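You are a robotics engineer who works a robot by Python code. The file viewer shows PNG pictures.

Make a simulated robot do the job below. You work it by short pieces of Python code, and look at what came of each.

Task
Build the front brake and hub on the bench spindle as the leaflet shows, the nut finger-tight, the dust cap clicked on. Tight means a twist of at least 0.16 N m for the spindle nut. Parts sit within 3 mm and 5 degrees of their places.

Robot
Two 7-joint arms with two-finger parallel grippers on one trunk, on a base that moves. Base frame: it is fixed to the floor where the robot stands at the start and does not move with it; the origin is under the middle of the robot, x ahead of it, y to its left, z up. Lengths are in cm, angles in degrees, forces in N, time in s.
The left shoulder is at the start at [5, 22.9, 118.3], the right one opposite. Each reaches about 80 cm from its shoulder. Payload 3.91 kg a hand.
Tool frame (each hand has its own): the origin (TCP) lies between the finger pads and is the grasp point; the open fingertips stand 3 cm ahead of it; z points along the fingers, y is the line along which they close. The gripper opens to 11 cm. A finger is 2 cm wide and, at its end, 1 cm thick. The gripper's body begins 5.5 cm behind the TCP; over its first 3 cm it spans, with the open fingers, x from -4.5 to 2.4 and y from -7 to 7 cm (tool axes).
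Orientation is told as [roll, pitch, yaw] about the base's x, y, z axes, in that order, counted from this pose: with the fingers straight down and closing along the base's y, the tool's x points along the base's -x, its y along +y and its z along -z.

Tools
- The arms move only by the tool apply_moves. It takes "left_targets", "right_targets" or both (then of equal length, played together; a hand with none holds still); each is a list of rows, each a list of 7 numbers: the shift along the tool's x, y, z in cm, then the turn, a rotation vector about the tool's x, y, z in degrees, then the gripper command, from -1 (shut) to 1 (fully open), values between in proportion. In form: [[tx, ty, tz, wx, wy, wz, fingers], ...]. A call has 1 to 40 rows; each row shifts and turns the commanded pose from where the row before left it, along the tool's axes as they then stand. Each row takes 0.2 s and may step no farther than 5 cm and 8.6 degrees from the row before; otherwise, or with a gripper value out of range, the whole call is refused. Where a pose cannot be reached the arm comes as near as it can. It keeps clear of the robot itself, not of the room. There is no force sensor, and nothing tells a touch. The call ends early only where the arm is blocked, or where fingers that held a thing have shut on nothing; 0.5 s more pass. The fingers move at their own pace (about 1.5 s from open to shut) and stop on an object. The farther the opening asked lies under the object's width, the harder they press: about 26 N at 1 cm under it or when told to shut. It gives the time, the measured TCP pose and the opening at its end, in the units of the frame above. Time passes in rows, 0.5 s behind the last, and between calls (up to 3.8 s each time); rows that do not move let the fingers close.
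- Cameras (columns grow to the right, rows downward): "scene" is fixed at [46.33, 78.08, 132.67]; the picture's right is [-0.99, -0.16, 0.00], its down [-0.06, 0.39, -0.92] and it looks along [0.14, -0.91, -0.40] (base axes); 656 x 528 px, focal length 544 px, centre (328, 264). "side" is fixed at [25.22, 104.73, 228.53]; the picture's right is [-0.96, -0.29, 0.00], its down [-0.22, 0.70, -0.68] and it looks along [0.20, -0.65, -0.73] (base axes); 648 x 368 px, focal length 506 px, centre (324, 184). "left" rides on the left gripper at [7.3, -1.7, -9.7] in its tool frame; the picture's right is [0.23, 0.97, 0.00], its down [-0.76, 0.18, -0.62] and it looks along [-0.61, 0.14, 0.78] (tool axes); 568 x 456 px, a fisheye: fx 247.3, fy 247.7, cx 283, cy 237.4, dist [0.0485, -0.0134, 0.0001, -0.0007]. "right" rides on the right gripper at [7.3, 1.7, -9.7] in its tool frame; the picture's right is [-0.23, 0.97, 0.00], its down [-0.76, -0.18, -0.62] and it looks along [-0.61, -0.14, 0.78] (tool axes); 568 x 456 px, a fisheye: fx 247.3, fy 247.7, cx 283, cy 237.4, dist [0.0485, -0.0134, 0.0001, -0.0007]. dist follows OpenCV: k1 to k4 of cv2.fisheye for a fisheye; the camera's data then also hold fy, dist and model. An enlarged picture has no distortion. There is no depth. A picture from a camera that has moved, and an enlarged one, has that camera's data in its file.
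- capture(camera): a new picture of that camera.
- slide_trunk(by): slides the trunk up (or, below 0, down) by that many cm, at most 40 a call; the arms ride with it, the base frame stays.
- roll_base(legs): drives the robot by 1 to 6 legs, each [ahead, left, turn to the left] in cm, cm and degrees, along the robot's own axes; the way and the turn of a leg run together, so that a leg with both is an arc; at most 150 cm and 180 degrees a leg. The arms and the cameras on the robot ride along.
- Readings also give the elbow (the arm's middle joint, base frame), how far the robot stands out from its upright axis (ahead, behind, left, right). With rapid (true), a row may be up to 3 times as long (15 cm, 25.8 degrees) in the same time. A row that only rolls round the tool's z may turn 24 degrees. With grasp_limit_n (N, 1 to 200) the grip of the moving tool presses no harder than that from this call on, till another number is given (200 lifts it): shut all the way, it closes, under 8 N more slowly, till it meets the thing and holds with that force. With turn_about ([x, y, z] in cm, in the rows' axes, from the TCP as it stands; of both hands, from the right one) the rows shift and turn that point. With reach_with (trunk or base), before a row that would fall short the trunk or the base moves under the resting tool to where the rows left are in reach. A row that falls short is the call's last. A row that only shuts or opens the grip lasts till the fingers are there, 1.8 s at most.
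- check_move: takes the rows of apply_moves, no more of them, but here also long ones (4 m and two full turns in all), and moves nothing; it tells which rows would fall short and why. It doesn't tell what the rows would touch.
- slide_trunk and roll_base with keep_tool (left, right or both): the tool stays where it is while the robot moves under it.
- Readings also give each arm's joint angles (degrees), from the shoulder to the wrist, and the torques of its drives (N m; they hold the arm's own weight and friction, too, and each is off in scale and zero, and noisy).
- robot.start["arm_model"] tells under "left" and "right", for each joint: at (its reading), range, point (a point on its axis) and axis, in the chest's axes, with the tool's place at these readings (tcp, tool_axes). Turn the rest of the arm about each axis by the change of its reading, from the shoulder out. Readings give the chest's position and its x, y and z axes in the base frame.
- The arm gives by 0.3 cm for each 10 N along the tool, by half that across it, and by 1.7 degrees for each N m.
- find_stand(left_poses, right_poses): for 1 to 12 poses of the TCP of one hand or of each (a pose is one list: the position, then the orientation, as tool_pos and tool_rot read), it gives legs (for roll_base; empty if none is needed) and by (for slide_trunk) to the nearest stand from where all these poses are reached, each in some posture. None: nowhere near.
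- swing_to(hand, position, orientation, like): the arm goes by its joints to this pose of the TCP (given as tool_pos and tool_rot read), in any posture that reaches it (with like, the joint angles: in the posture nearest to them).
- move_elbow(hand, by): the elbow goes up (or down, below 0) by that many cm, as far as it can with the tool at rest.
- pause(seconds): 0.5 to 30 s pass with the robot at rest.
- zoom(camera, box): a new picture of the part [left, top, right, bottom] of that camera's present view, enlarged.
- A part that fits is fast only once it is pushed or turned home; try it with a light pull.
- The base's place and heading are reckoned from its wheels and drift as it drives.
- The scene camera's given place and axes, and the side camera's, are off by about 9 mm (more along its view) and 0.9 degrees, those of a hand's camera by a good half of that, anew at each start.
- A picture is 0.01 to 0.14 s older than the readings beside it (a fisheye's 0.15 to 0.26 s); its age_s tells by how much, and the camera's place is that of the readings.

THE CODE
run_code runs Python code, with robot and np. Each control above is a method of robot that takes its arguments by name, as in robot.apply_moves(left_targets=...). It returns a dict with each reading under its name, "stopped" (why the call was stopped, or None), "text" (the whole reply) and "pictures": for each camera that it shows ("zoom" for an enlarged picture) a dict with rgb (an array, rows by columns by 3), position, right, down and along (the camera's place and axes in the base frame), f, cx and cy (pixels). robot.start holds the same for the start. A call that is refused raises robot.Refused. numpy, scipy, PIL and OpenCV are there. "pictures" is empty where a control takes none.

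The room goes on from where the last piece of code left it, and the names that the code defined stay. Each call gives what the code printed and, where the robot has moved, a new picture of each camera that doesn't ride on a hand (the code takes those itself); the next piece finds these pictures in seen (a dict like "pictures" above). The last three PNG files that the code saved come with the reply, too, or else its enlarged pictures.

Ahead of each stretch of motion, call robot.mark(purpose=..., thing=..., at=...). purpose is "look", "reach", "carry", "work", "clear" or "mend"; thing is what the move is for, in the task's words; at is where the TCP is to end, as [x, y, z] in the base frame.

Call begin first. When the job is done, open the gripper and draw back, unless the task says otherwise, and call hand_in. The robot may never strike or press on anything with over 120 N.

Request:
begin()

```text
The code runs in /workdir/runs/start0.
time: 0.0
left_tool_pos: [40.25, 10.81, 126.34]
left_tool_rot: [0.0, 0.0, 0.1]
left_grip_width: 10.98
left_joint angles: [130.1, 28.8, -93.8, 90.0, -54.3, 104.9, -115.0]
left_joint torques: [12.03, -0.45, 4.89, -4.09, -0.01, 0.02, 0.03]
left_elbow: [26.62, 36.19, 136.35]
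right_tool_pos: [24.01, -16.25, 124.84]
right_tool_rot: [0.0, -0.1, 0.0]
right_grip_width: 11.01
right_joint angles: [115.9, 42.8, -58.5, 123.5, -42.7, 115.2, -82.4]
right_joint torques: [7.17, -0.35, 4.1, -2.27, -0.07, -0.15, -0.01]
right_elbow: [26.17, -42.81, 129.65]
trunk travel left (down, up): [-40.3, 10.0]
robot x, y, heading: [0.22, 0.02, 0.1]
stands out: [44.8, 29.5, 42.3, 49.7]
chest position: [-0.01, -0.01, 118.38]
chest axes: [[1.0, 0.0, 0.0], [0.0, 1.0, 0.0], [0.0, 0.0, 1.0]]
at 0 s; pictures: scene, side
```

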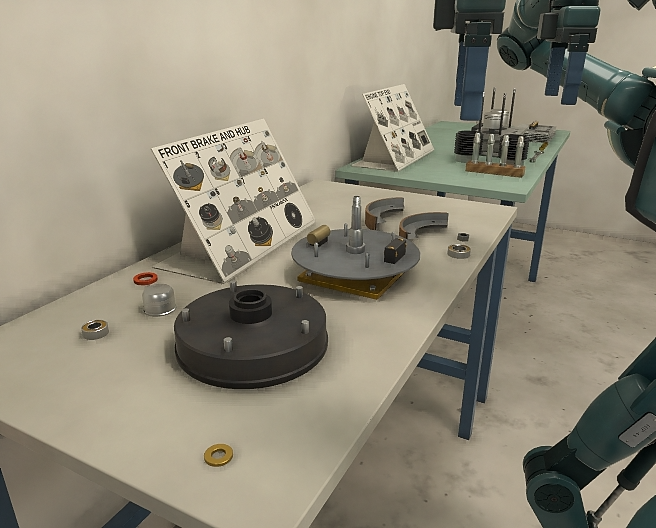

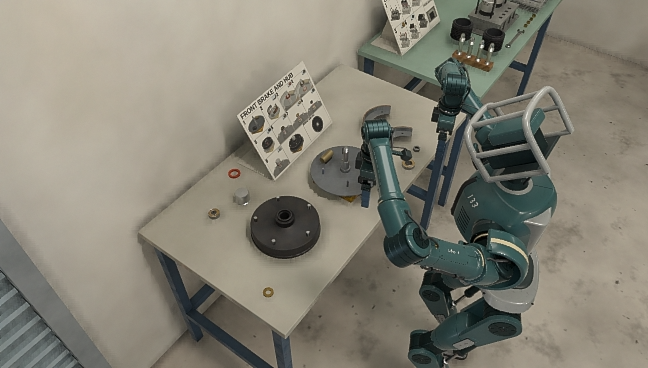

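```python
from PIL import Image
import cv2, os, json
print(os.getcwd())
def save(p,name):
    Image.fromarray(p['rgb']).save(name)
r=robot.zoom(camera='scene',box=[140,105,330,290])
print(r['text']); p=r['pictures']['zoom']; print(p['rgb'].shape,{k:v for k,v in p.items() if k!='rgb'})
save(p,'a.png')
r=robot.zoom(camera='side',box=[225,55,345,185]); save(r['pictures']['zoom'],'b.png')
print(robot.start.keys())
print(robot.start['arm_model'])
```

```text
/workdir/runs/start0
2.85 times; it has an f, cx and cy of its own
(528, 656, 3) {'position': array([ 46.33,  78.08, 132.67]), 'right': array([-0.9875, -0.1574,  0.    ]), 'down': array([-0.0624,  0.3915, -0.918 ]), 'along': array([ 0.1445, -0.9066, -0.3965]), 'f': 1551.8, 'cx': 593.4, 'cy': 453.8, 'age_s': 0.025}
dict_keys(['stopped', 'text', 'time', 'left_tool_pos', 'left_tool_rot', 'left_grip_width', 'left_joint angles', 'left_joint torques', 'left_elbow', 'right_tool_pos', 'right_tool_rot', 'right_grip_width', 'right_joint angles', 'right_joint torques', 'right_elbow', 'trunk travel left (down, up)', 'robot x, y, heading', 'stands out', 'chest position', 'chest axes', 'pictures', 'arm_model'])
{'left': {'at': [130.1, 28.82, -93.8, 90.04, -54.26, 104.94, -115.04], 'range': [[-66.0, 170.0], [-23.0, 147.0], [-147.0, 147.0], [2.0, 144.0], [-164.0, 164.0], [-115.0, 115.0], [-172.0, 172.0]], 'point': [[5.0, 16.46, 0.0], [5.0, 22.9, 0.0], [11.23, 27.38, 5.25], [26.6, 36.09, 18.01], [31.87, 28.66, 21.63], [40.24, 10.82, 26.91], [40.25, 10.82, 21.41]], 'axis': [[0.0, -1.0, 0.0], [-0.6441, 0.0, 0.7649], [-0.6702, -0.482, -0.5644], [0.6183, 0.058, -0.7838], [-0.4101, 0.8745, -0.2588], [0.9053, 0.4247, 0.0004], [-0.0008, 0.0008, 1.0]], 'slides': [False, False, False, False, False, False, False], 'tcp': [40.26, 10.81, 7.91], 'tool_axes':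 [[-1.0, -0.0016, -0.0008], [-0.0016, 1.0, -0.0008], [0.0008, -0.0008, -1.0]]}, 'right': {'at': [115.87, 42.8, -58.5, 123.54, -42.67, 115.16, -82.38], 'range': [[-66.0, 170.0], [-23.0, 147.0], [-147.0, 147.0], [2.0, 144.0], [-164.0, 164.0], [-115.0, 115.0], [-172.0, 172.0]], 'point': [[5.0, -16.46, 0.0], [5.0, -22.9, 0.0], [11.14, -29.22, 2.98], [26.05, -42.71, 11.37], [26.32, -34.54, 16.79], [23.87, -16.25, 25.47], [23.87, -16.24, 19.97]], 'axis': [[0.0, -1.0, 0.0], [0.4363, 0.0, -0.8998], [0.6602, -0.6795, 0.3201], [-0.6915, -0.3834, 0.6123], [-0.1204, 0.8968, 0.4257], [-0.9912, -0.1323, -0.0015], [0.0014, 0.0008, -1.0]], 'slides': [False, False, False, False, False, False, False], 'tcp': [23.89, -16.23, 6.47], 'tool_axes': [[-1.0, 0.0002, -0.0014], [0.0002, 1.0, 0.0008], [0.0014, 0.0008, -1.0]]}}
at 0 s; pictures: a.png, b.png
```

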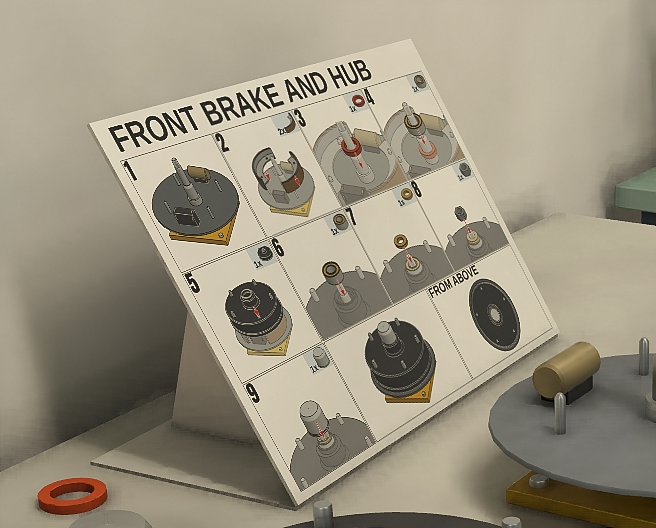

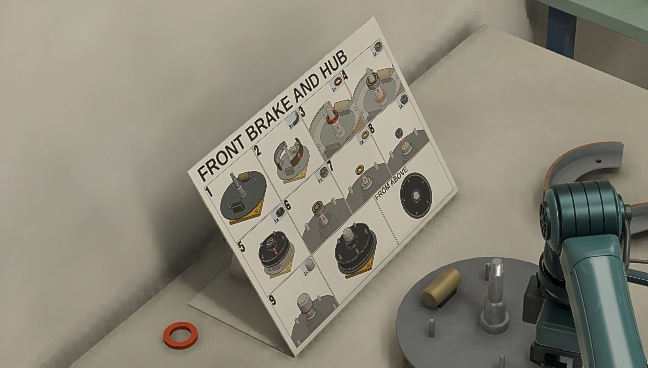

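```python
def Z(cam,box,name=None):
    p=robot.zoom(camera=cam,box=[int(round(b)) for b in box])['pictures']['zoom']
    if name: save(p,name)
    return p
def C(cam,name=None):
    p=robot.capture(camera=cam)['pictures'][cam]
    if name: save(p,name)
    return p
Z('scene',[190,130,290,200],'a.png')
pl=C('left','b.png'); pr=C('right','c.png')
print({k:v for k,v in pl.items() if k!='rgb'})
```

```text
{'position': array([ 33.05,   9.03, 135.97]), 'right': array([-0.2281,  0.9737, -0.0018]), 'down': array([0.7607, 0.1793, 0.6238]), 'along': array([ 0.6077,  0.141 , -0.7816]), 'f': 247.3, 'cx': 283.0, 'cy': 237.4, 'fy': 247.7, 'dist': array([ 0.0485, -0.0134,  0.0001, -0.0007]), 'model': 'fisheye', 'age_s': 0.247}
at 0 s; pictures: a.png, b.png, c.png
```

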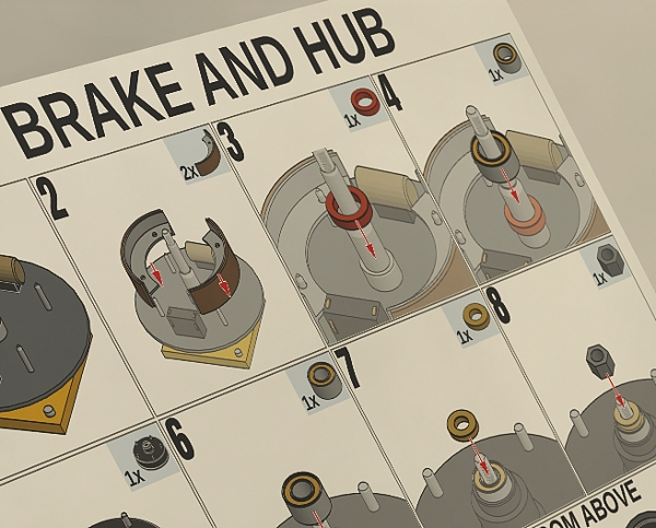

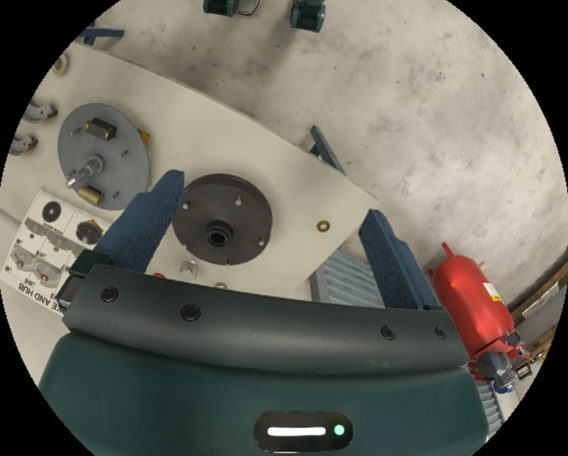

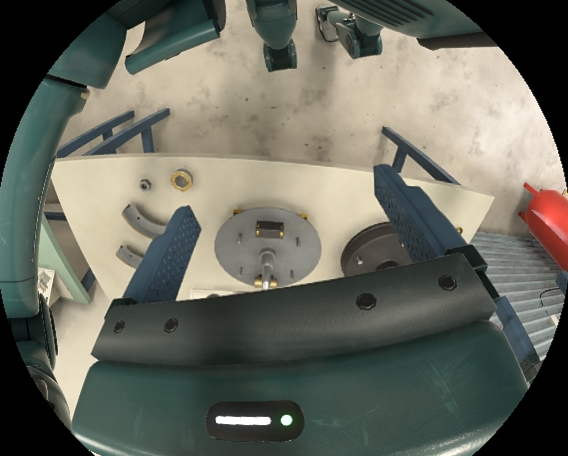

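```python
def up(p,name,s=2):
    im=p['rgb'] if isinstance(p,dict) else p
    Image.fromarray(im).resize((im.shape[1]*s,im.shape[0]*s),Image.LANCZOS).save(name)
up(Z('scene',[160,135,250,205]),'a.png')
up(Z('scene',[215,165,310,235]),'b.png')
up(Z('scene',[185,195,295,285]),'c.png')
```

```text
at 0 s; pictures: a.png, b.png, c.png
```

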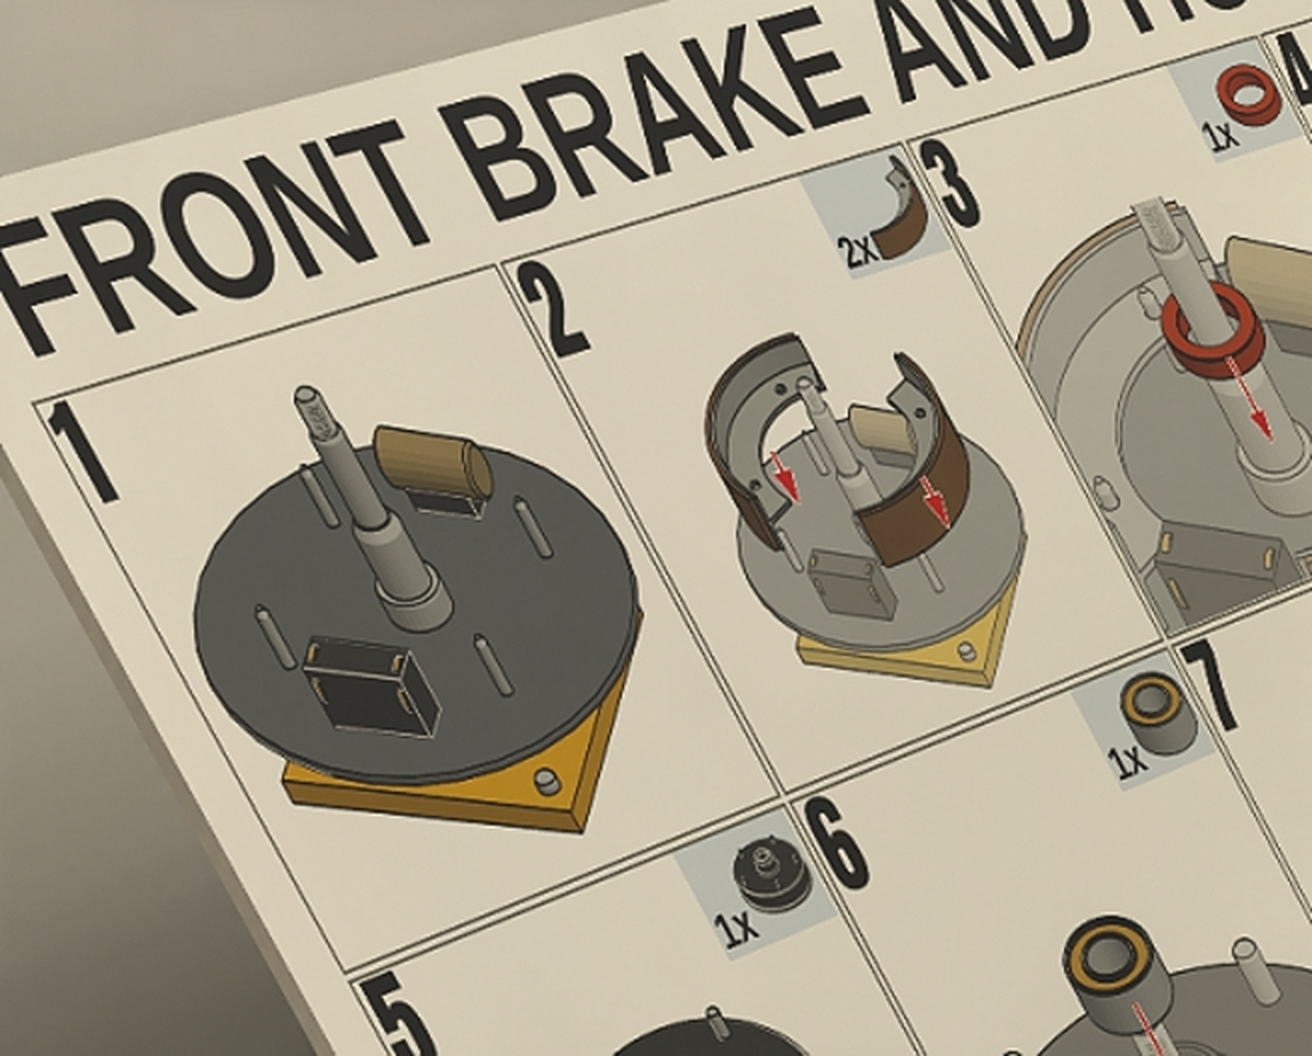

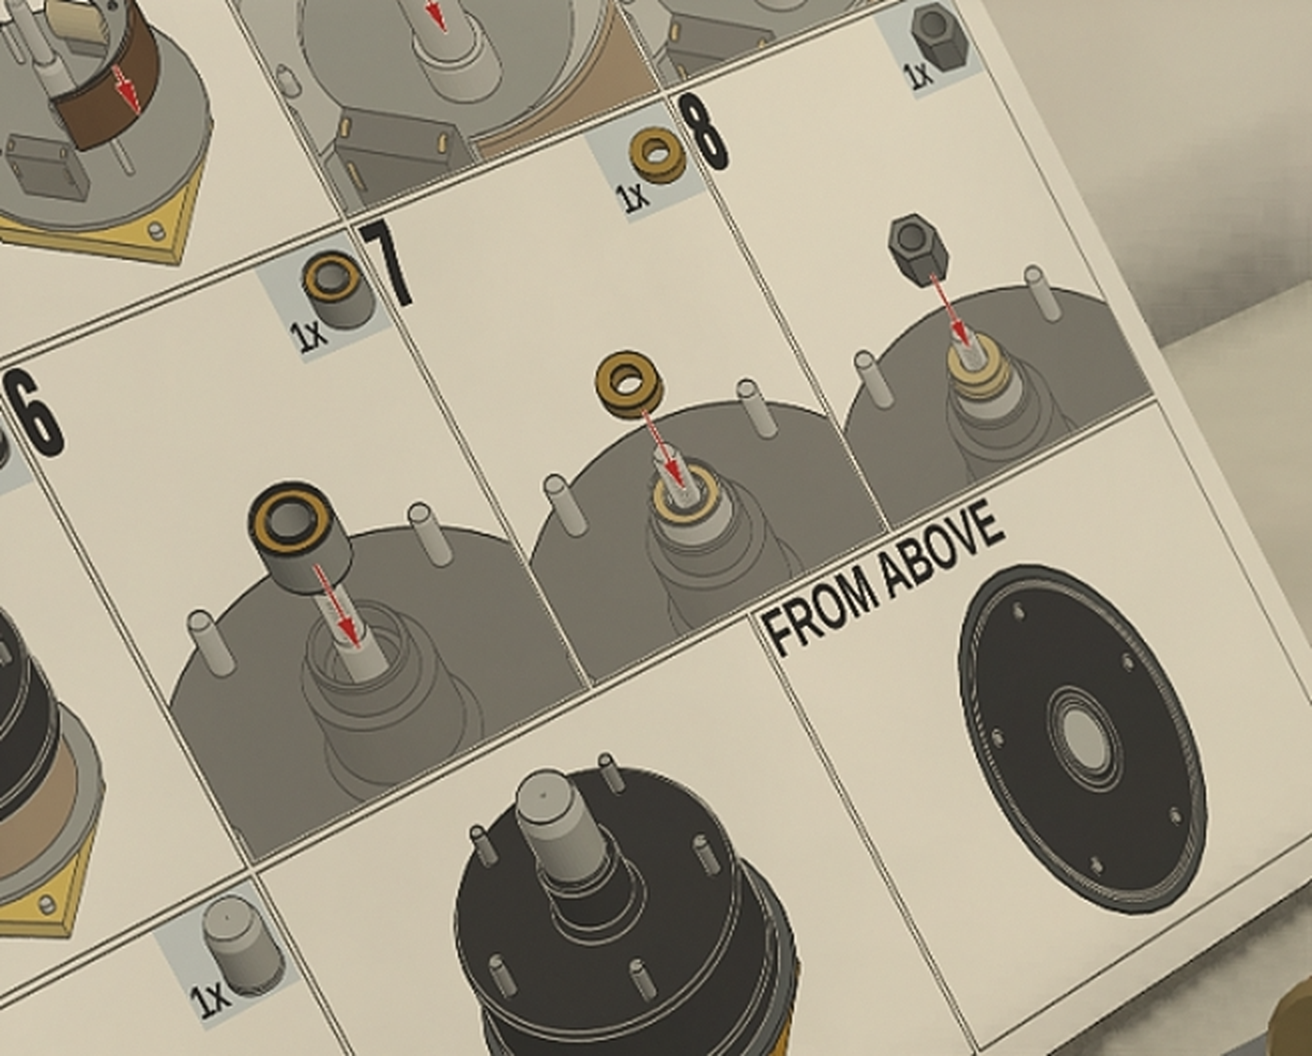

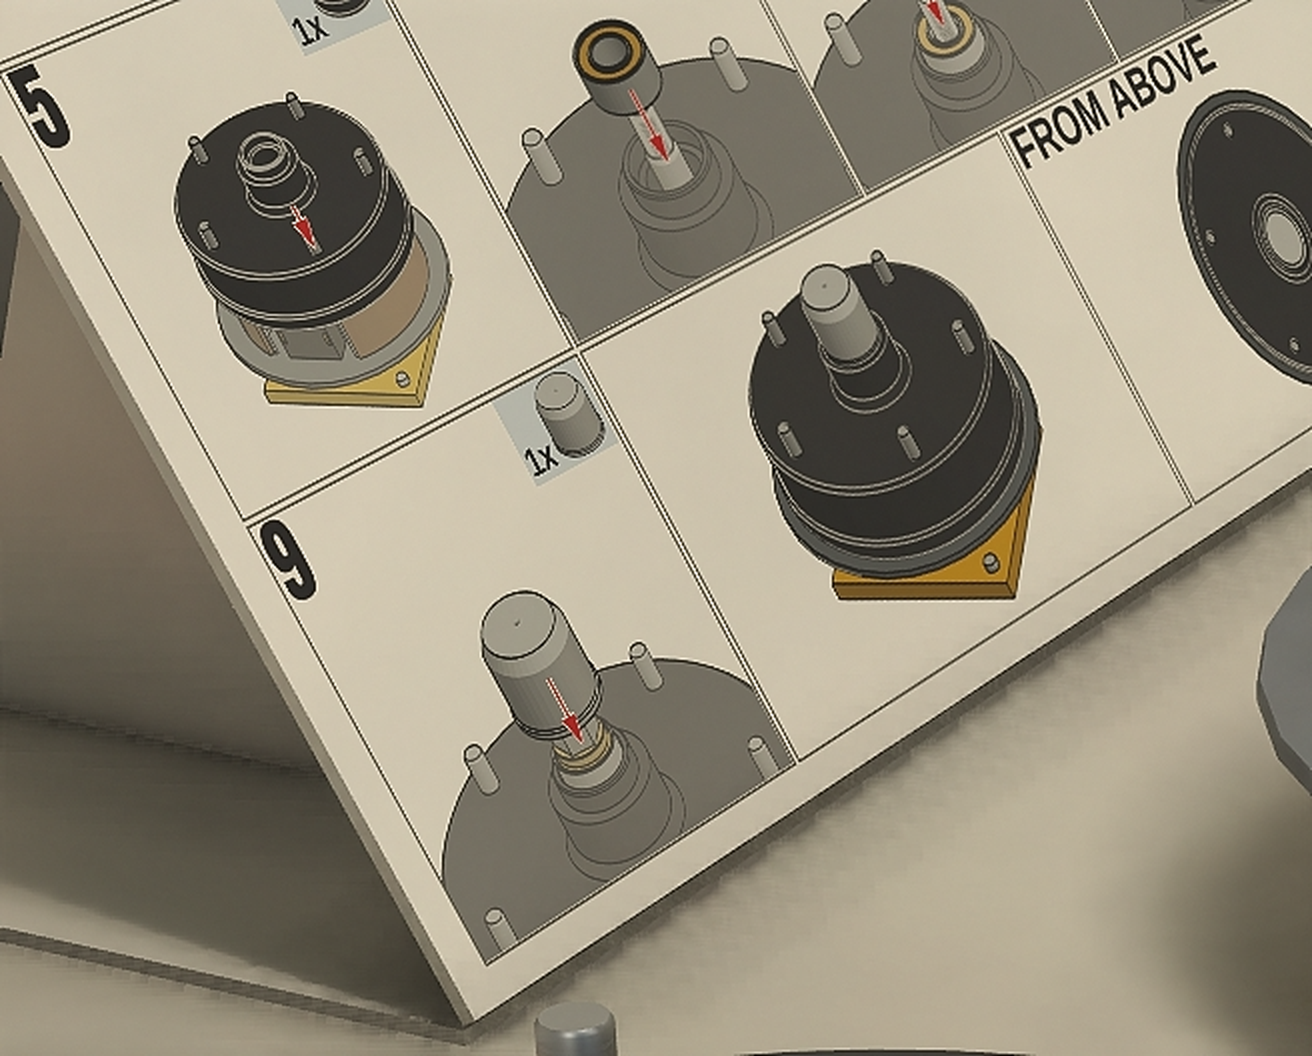

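```python
S1=Z('scene',[285,185,425,305]); up(S1,'a.png')
S2=Z('scene',[360,180,480,275]); up(S2,'b.png')
S3=Z('scene',[70,260,190,350]); up(S3,'c.png')
```

```text
at 0 s; pictures: a.png, b.png, c.png
```

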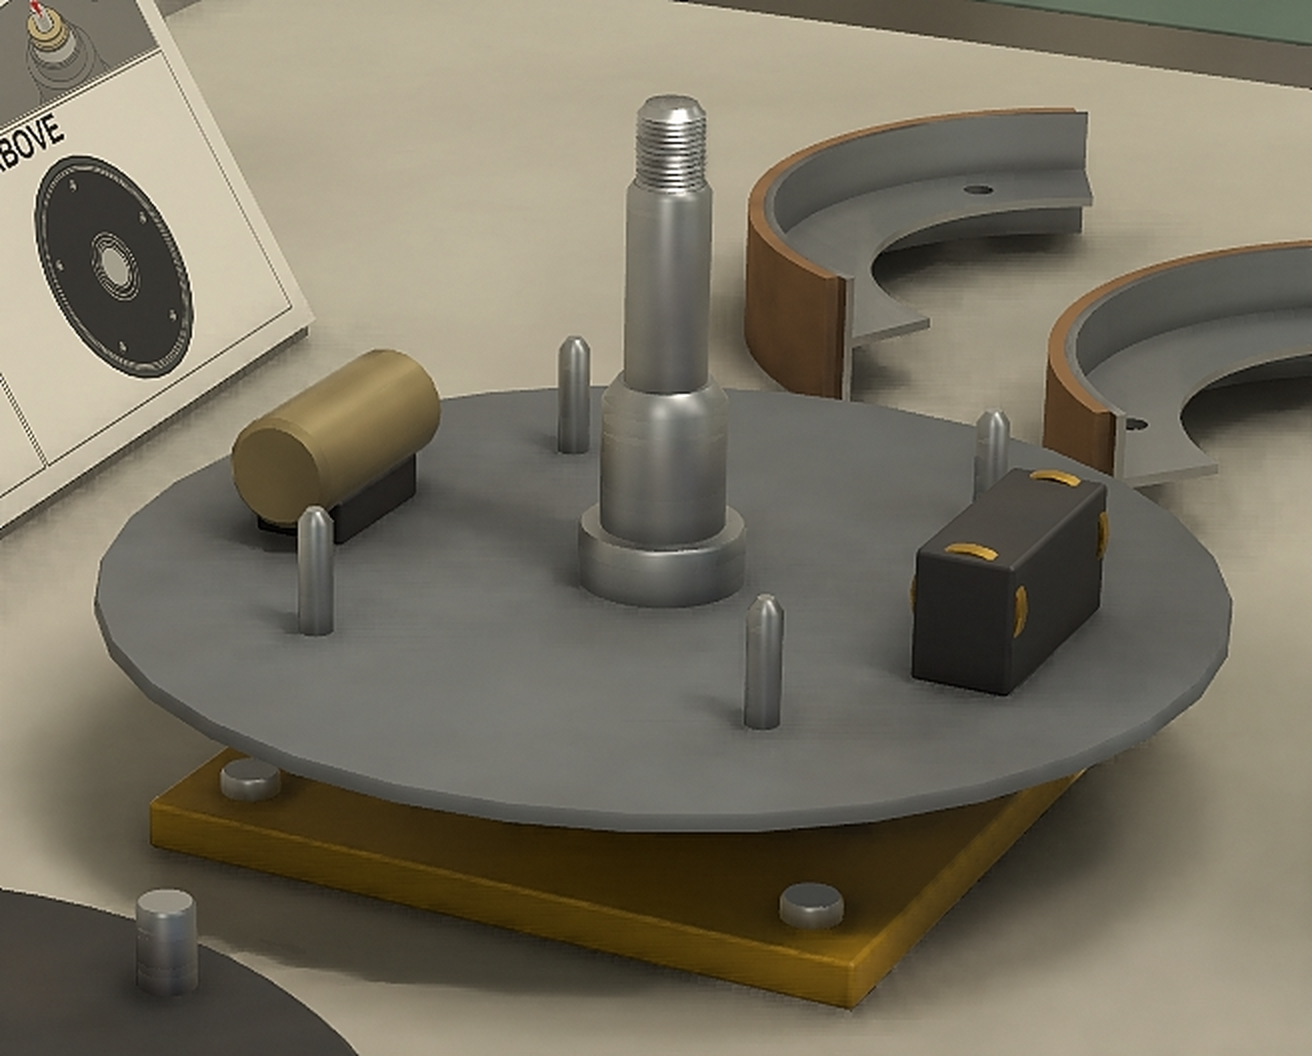

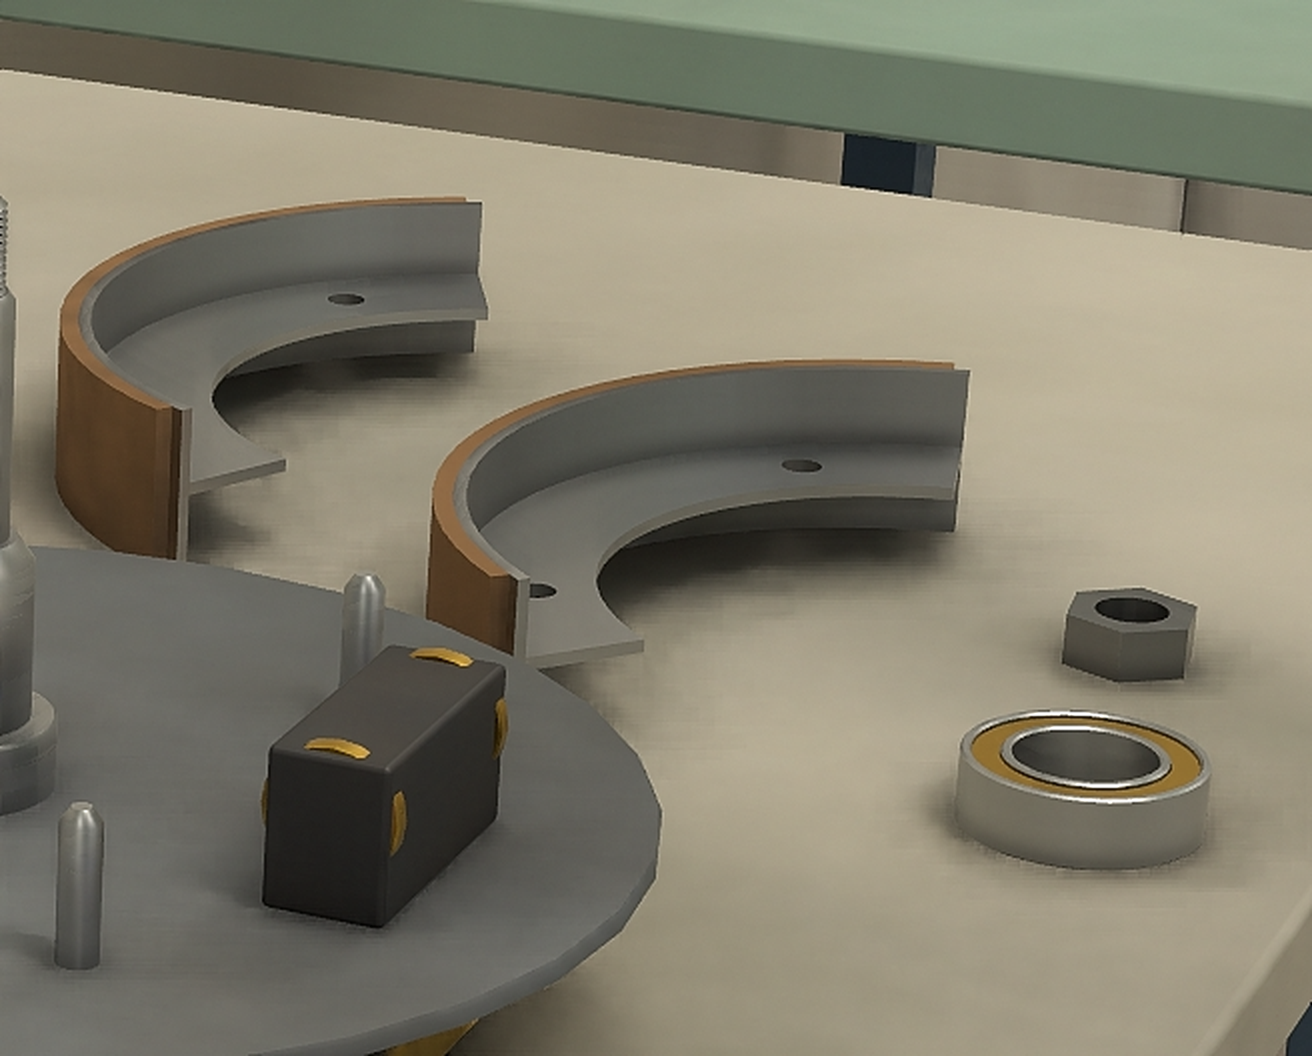

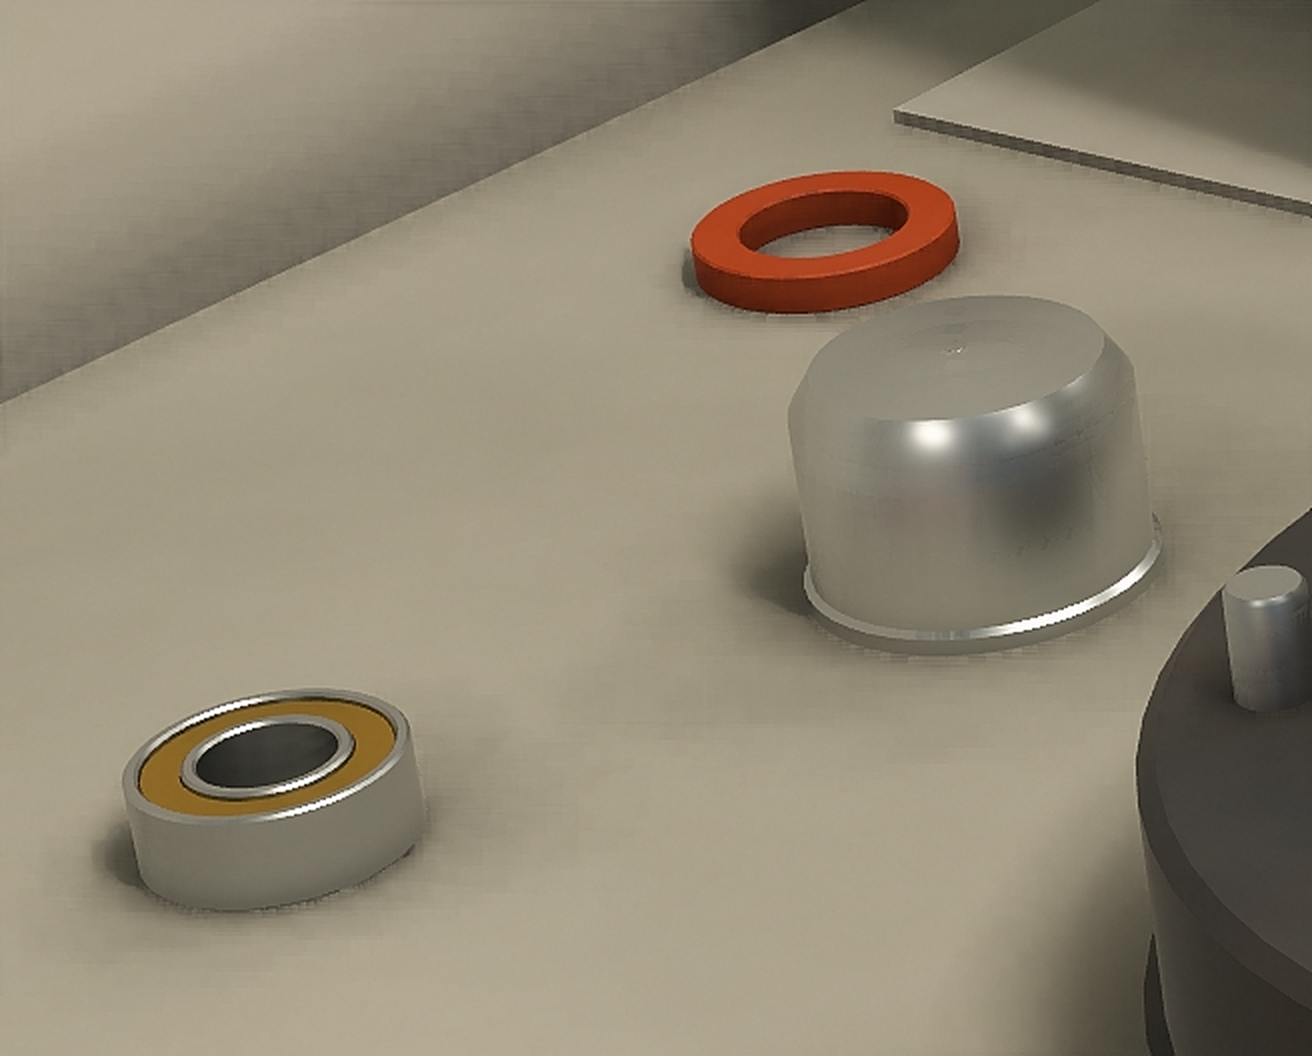

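```python
R1=Z('right',[205,195,330,295]); up(R1,'a.png')
R2=Z('right',[100,160,210,280]); up(R2,'b.png')
L1=Z('left',[40,95,165,215]); up(L1,'c.png')
for p in (R1,R2,L1): print(p['rgb'].shape,{k:v for k,v in p.items() if k!='rgb'})
```

```text
(568, 568, 3) {'position': array([ 16.5 , -14.44, 134.57]), 'right': array([2.273e-01, 9.738e-01, 5.000e-04]), 'down': array([ 0.7616, -0.1781,  0.6231]), 'along': array([ 0.607 , -0.1412, -0.7821]), 'f': 1081.9, 'cx': 356.6, 'cy': 248.3, 'age_s': 0.202}
(568, 568, 3) {'position': array([ 16.5 , -14.44, 134.57]), 'right': array([2.273e-01, 9.738e-01, 5.000e-04]), 'down': array([ 0.7616, -0.1781,  0.6231]), 'along': array([ 0.607 , -0.1412, -0.7821]), 'f': 922.8, 'cx': 847.4, 'cy': 366.9, 'age_s': 0.202}
(568, 568, 3) {'position': array([ 33.05,   9.03, 135.97]), 'right': array([-0.2281,  0.9737, -0.0018]), 'down': array([0.7607, 0.1793, 0.6238]), 'along': array([ 0.6077,  0.141 , -0.7816]), 'f': 484.9, 'cx': 816.3, 'cy': 546.3, 'age_s': 0.247}
at 0 s; pictures: a.png, b.png, c.png
```

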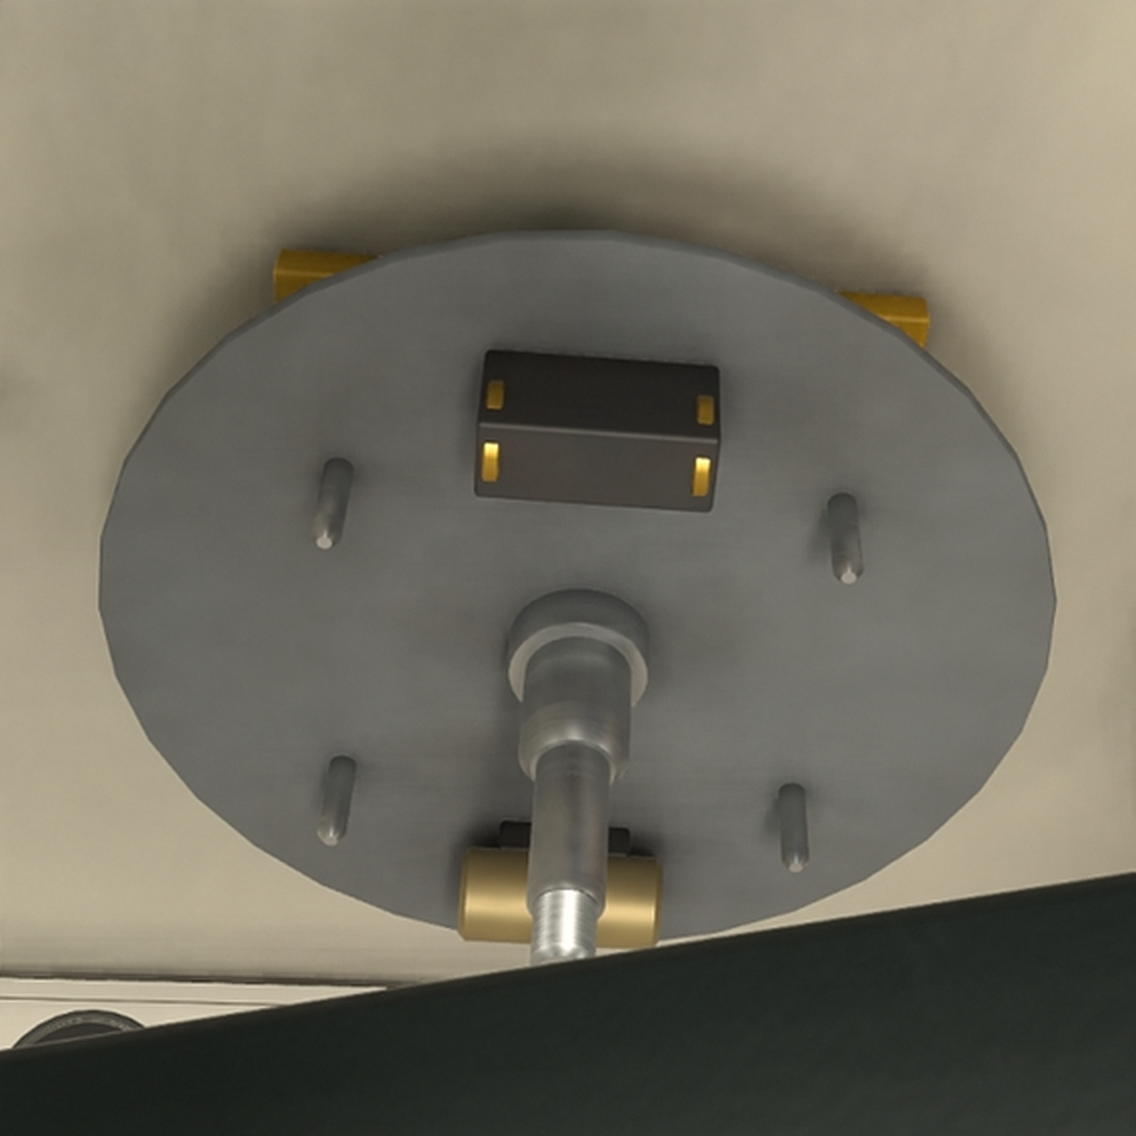

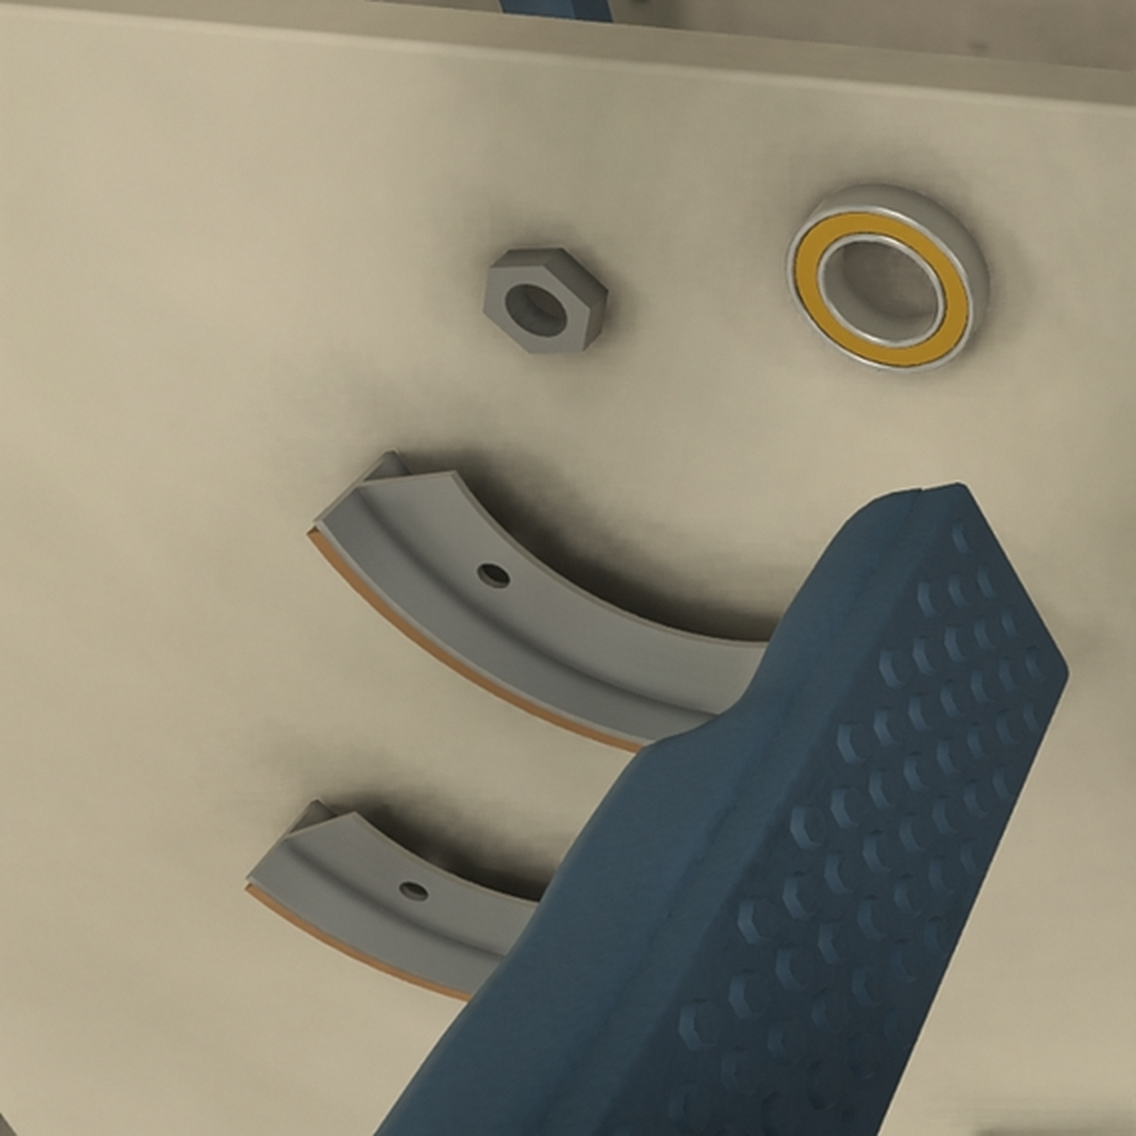

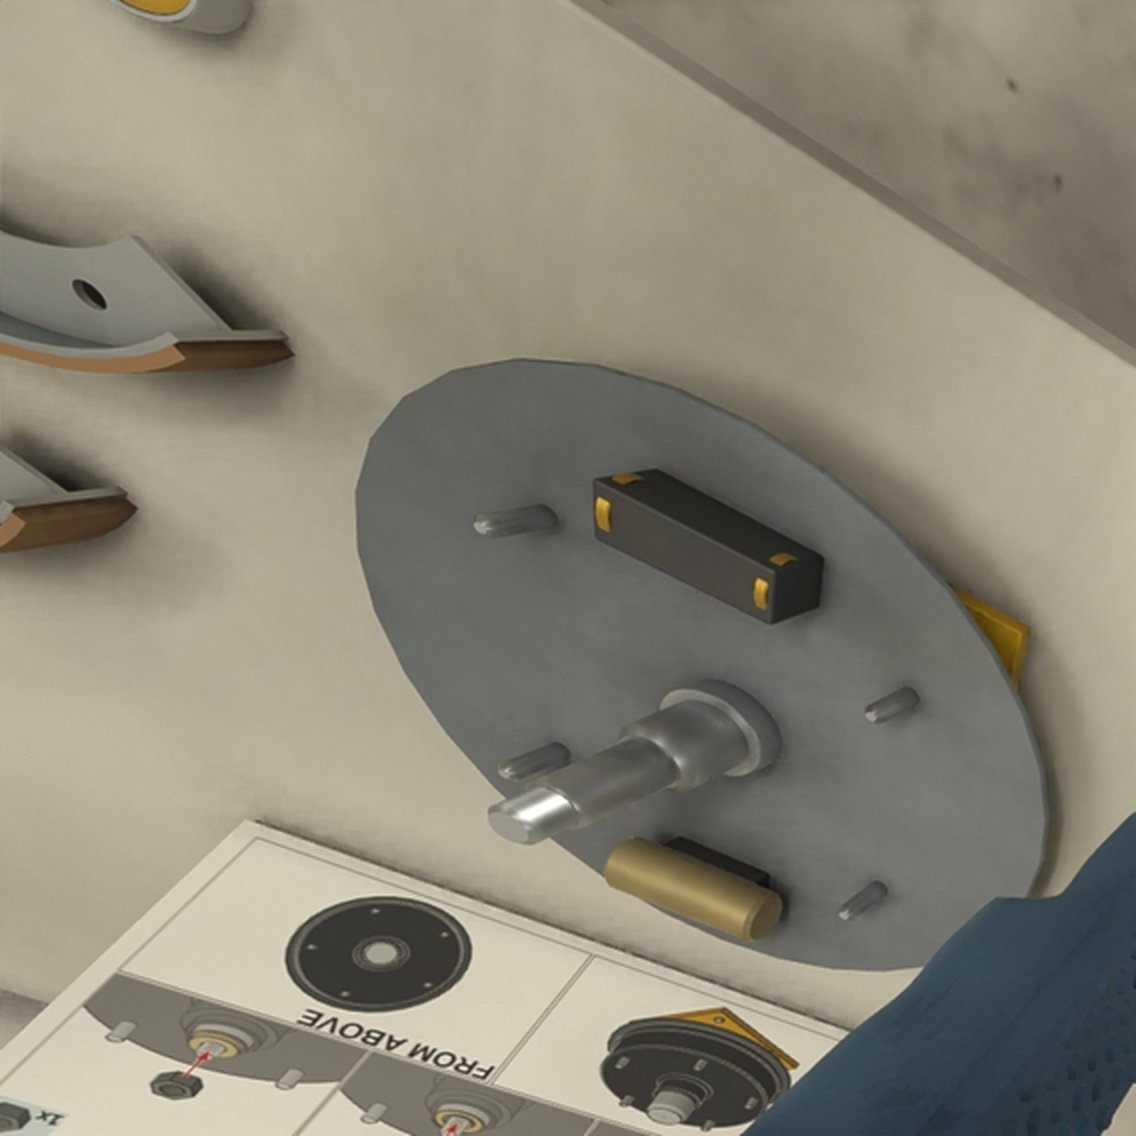

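```python
S4=Z('scene',[165,270,335,400]); up(S4,'a.png')
L2=Z('left',[160,160,290,295]); up(L2,'b.png')
D1=Z('side',[300,95,440,210]); up(D1,'c.png')
```

```text
at 0 s; pictures: a.png, b.png, c.png
```

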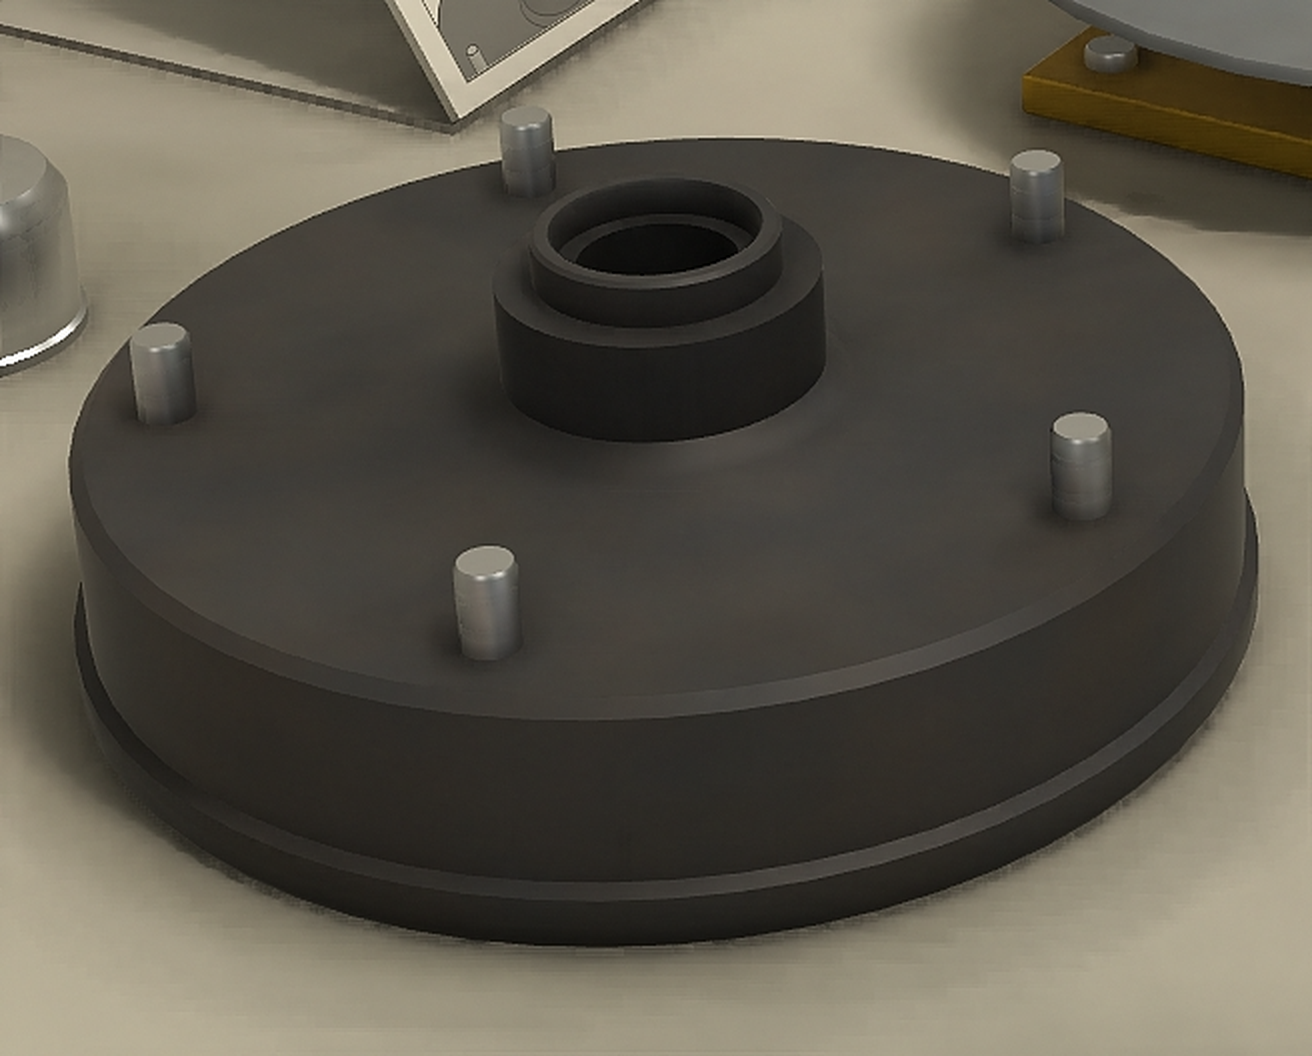

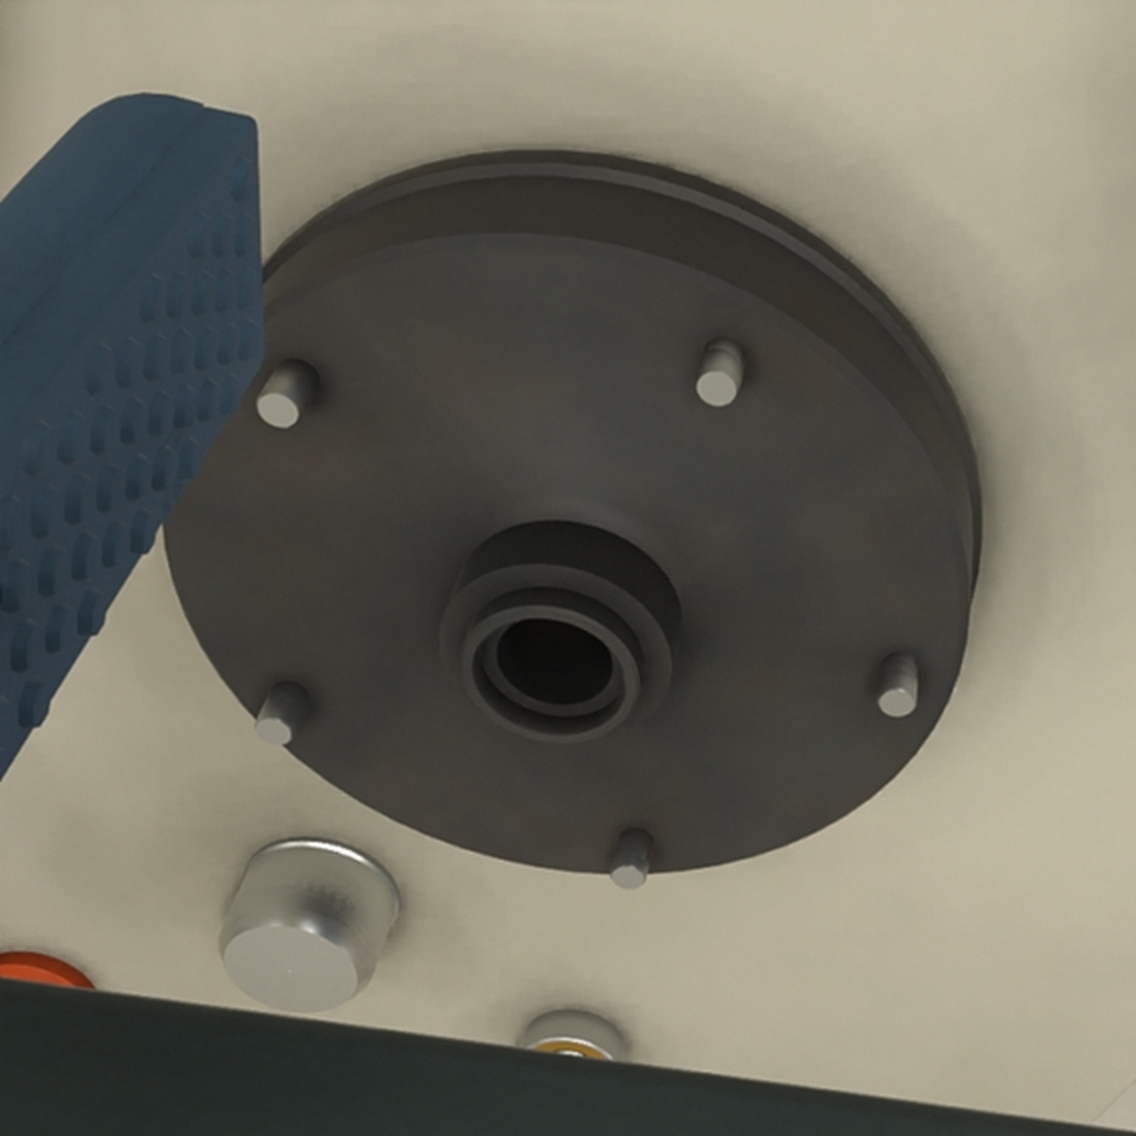

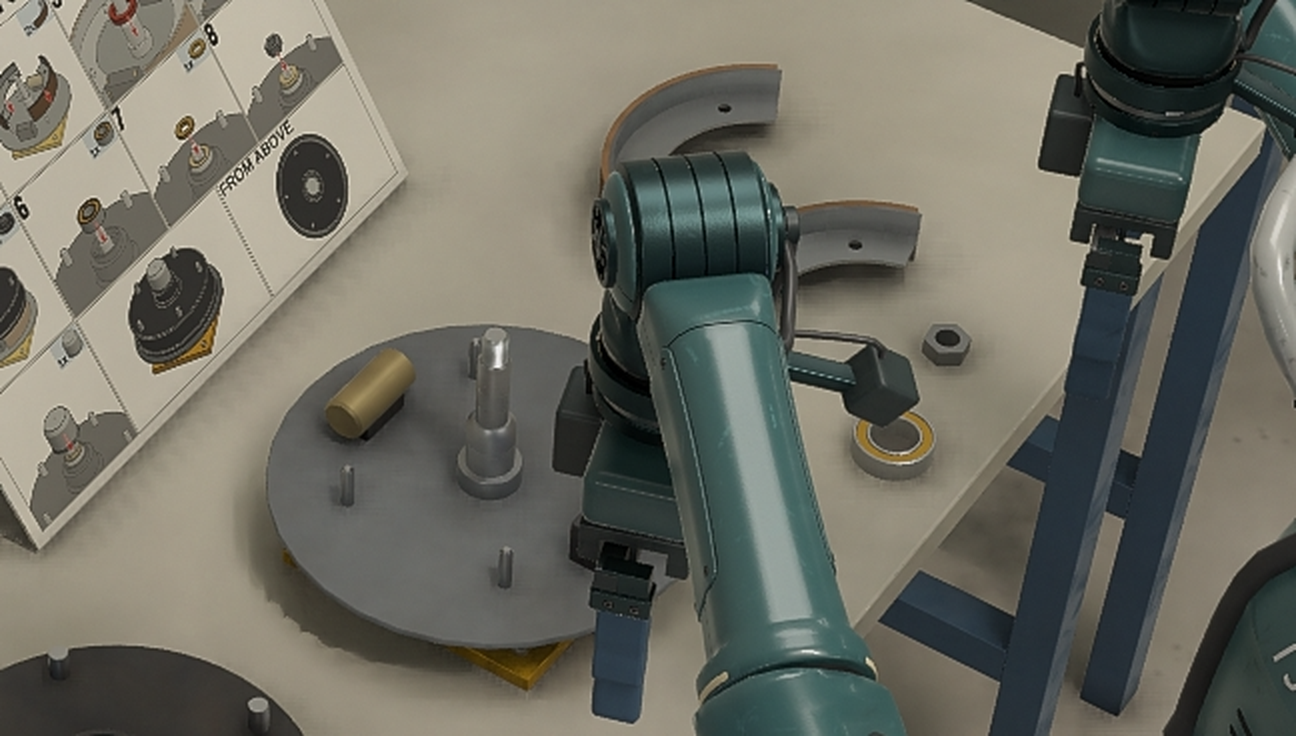

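```python
S5=Z('scene',[165,410,275,500]); up(S5,'a.png')
L3=Z('left',[290,190,390,270]); up(L3,'b.png')
D2=Z('side',[190,160,340,310]); up(D2,'c.png')
```

```text
at 0 s; pictures: a.png, b.png, c.png
```

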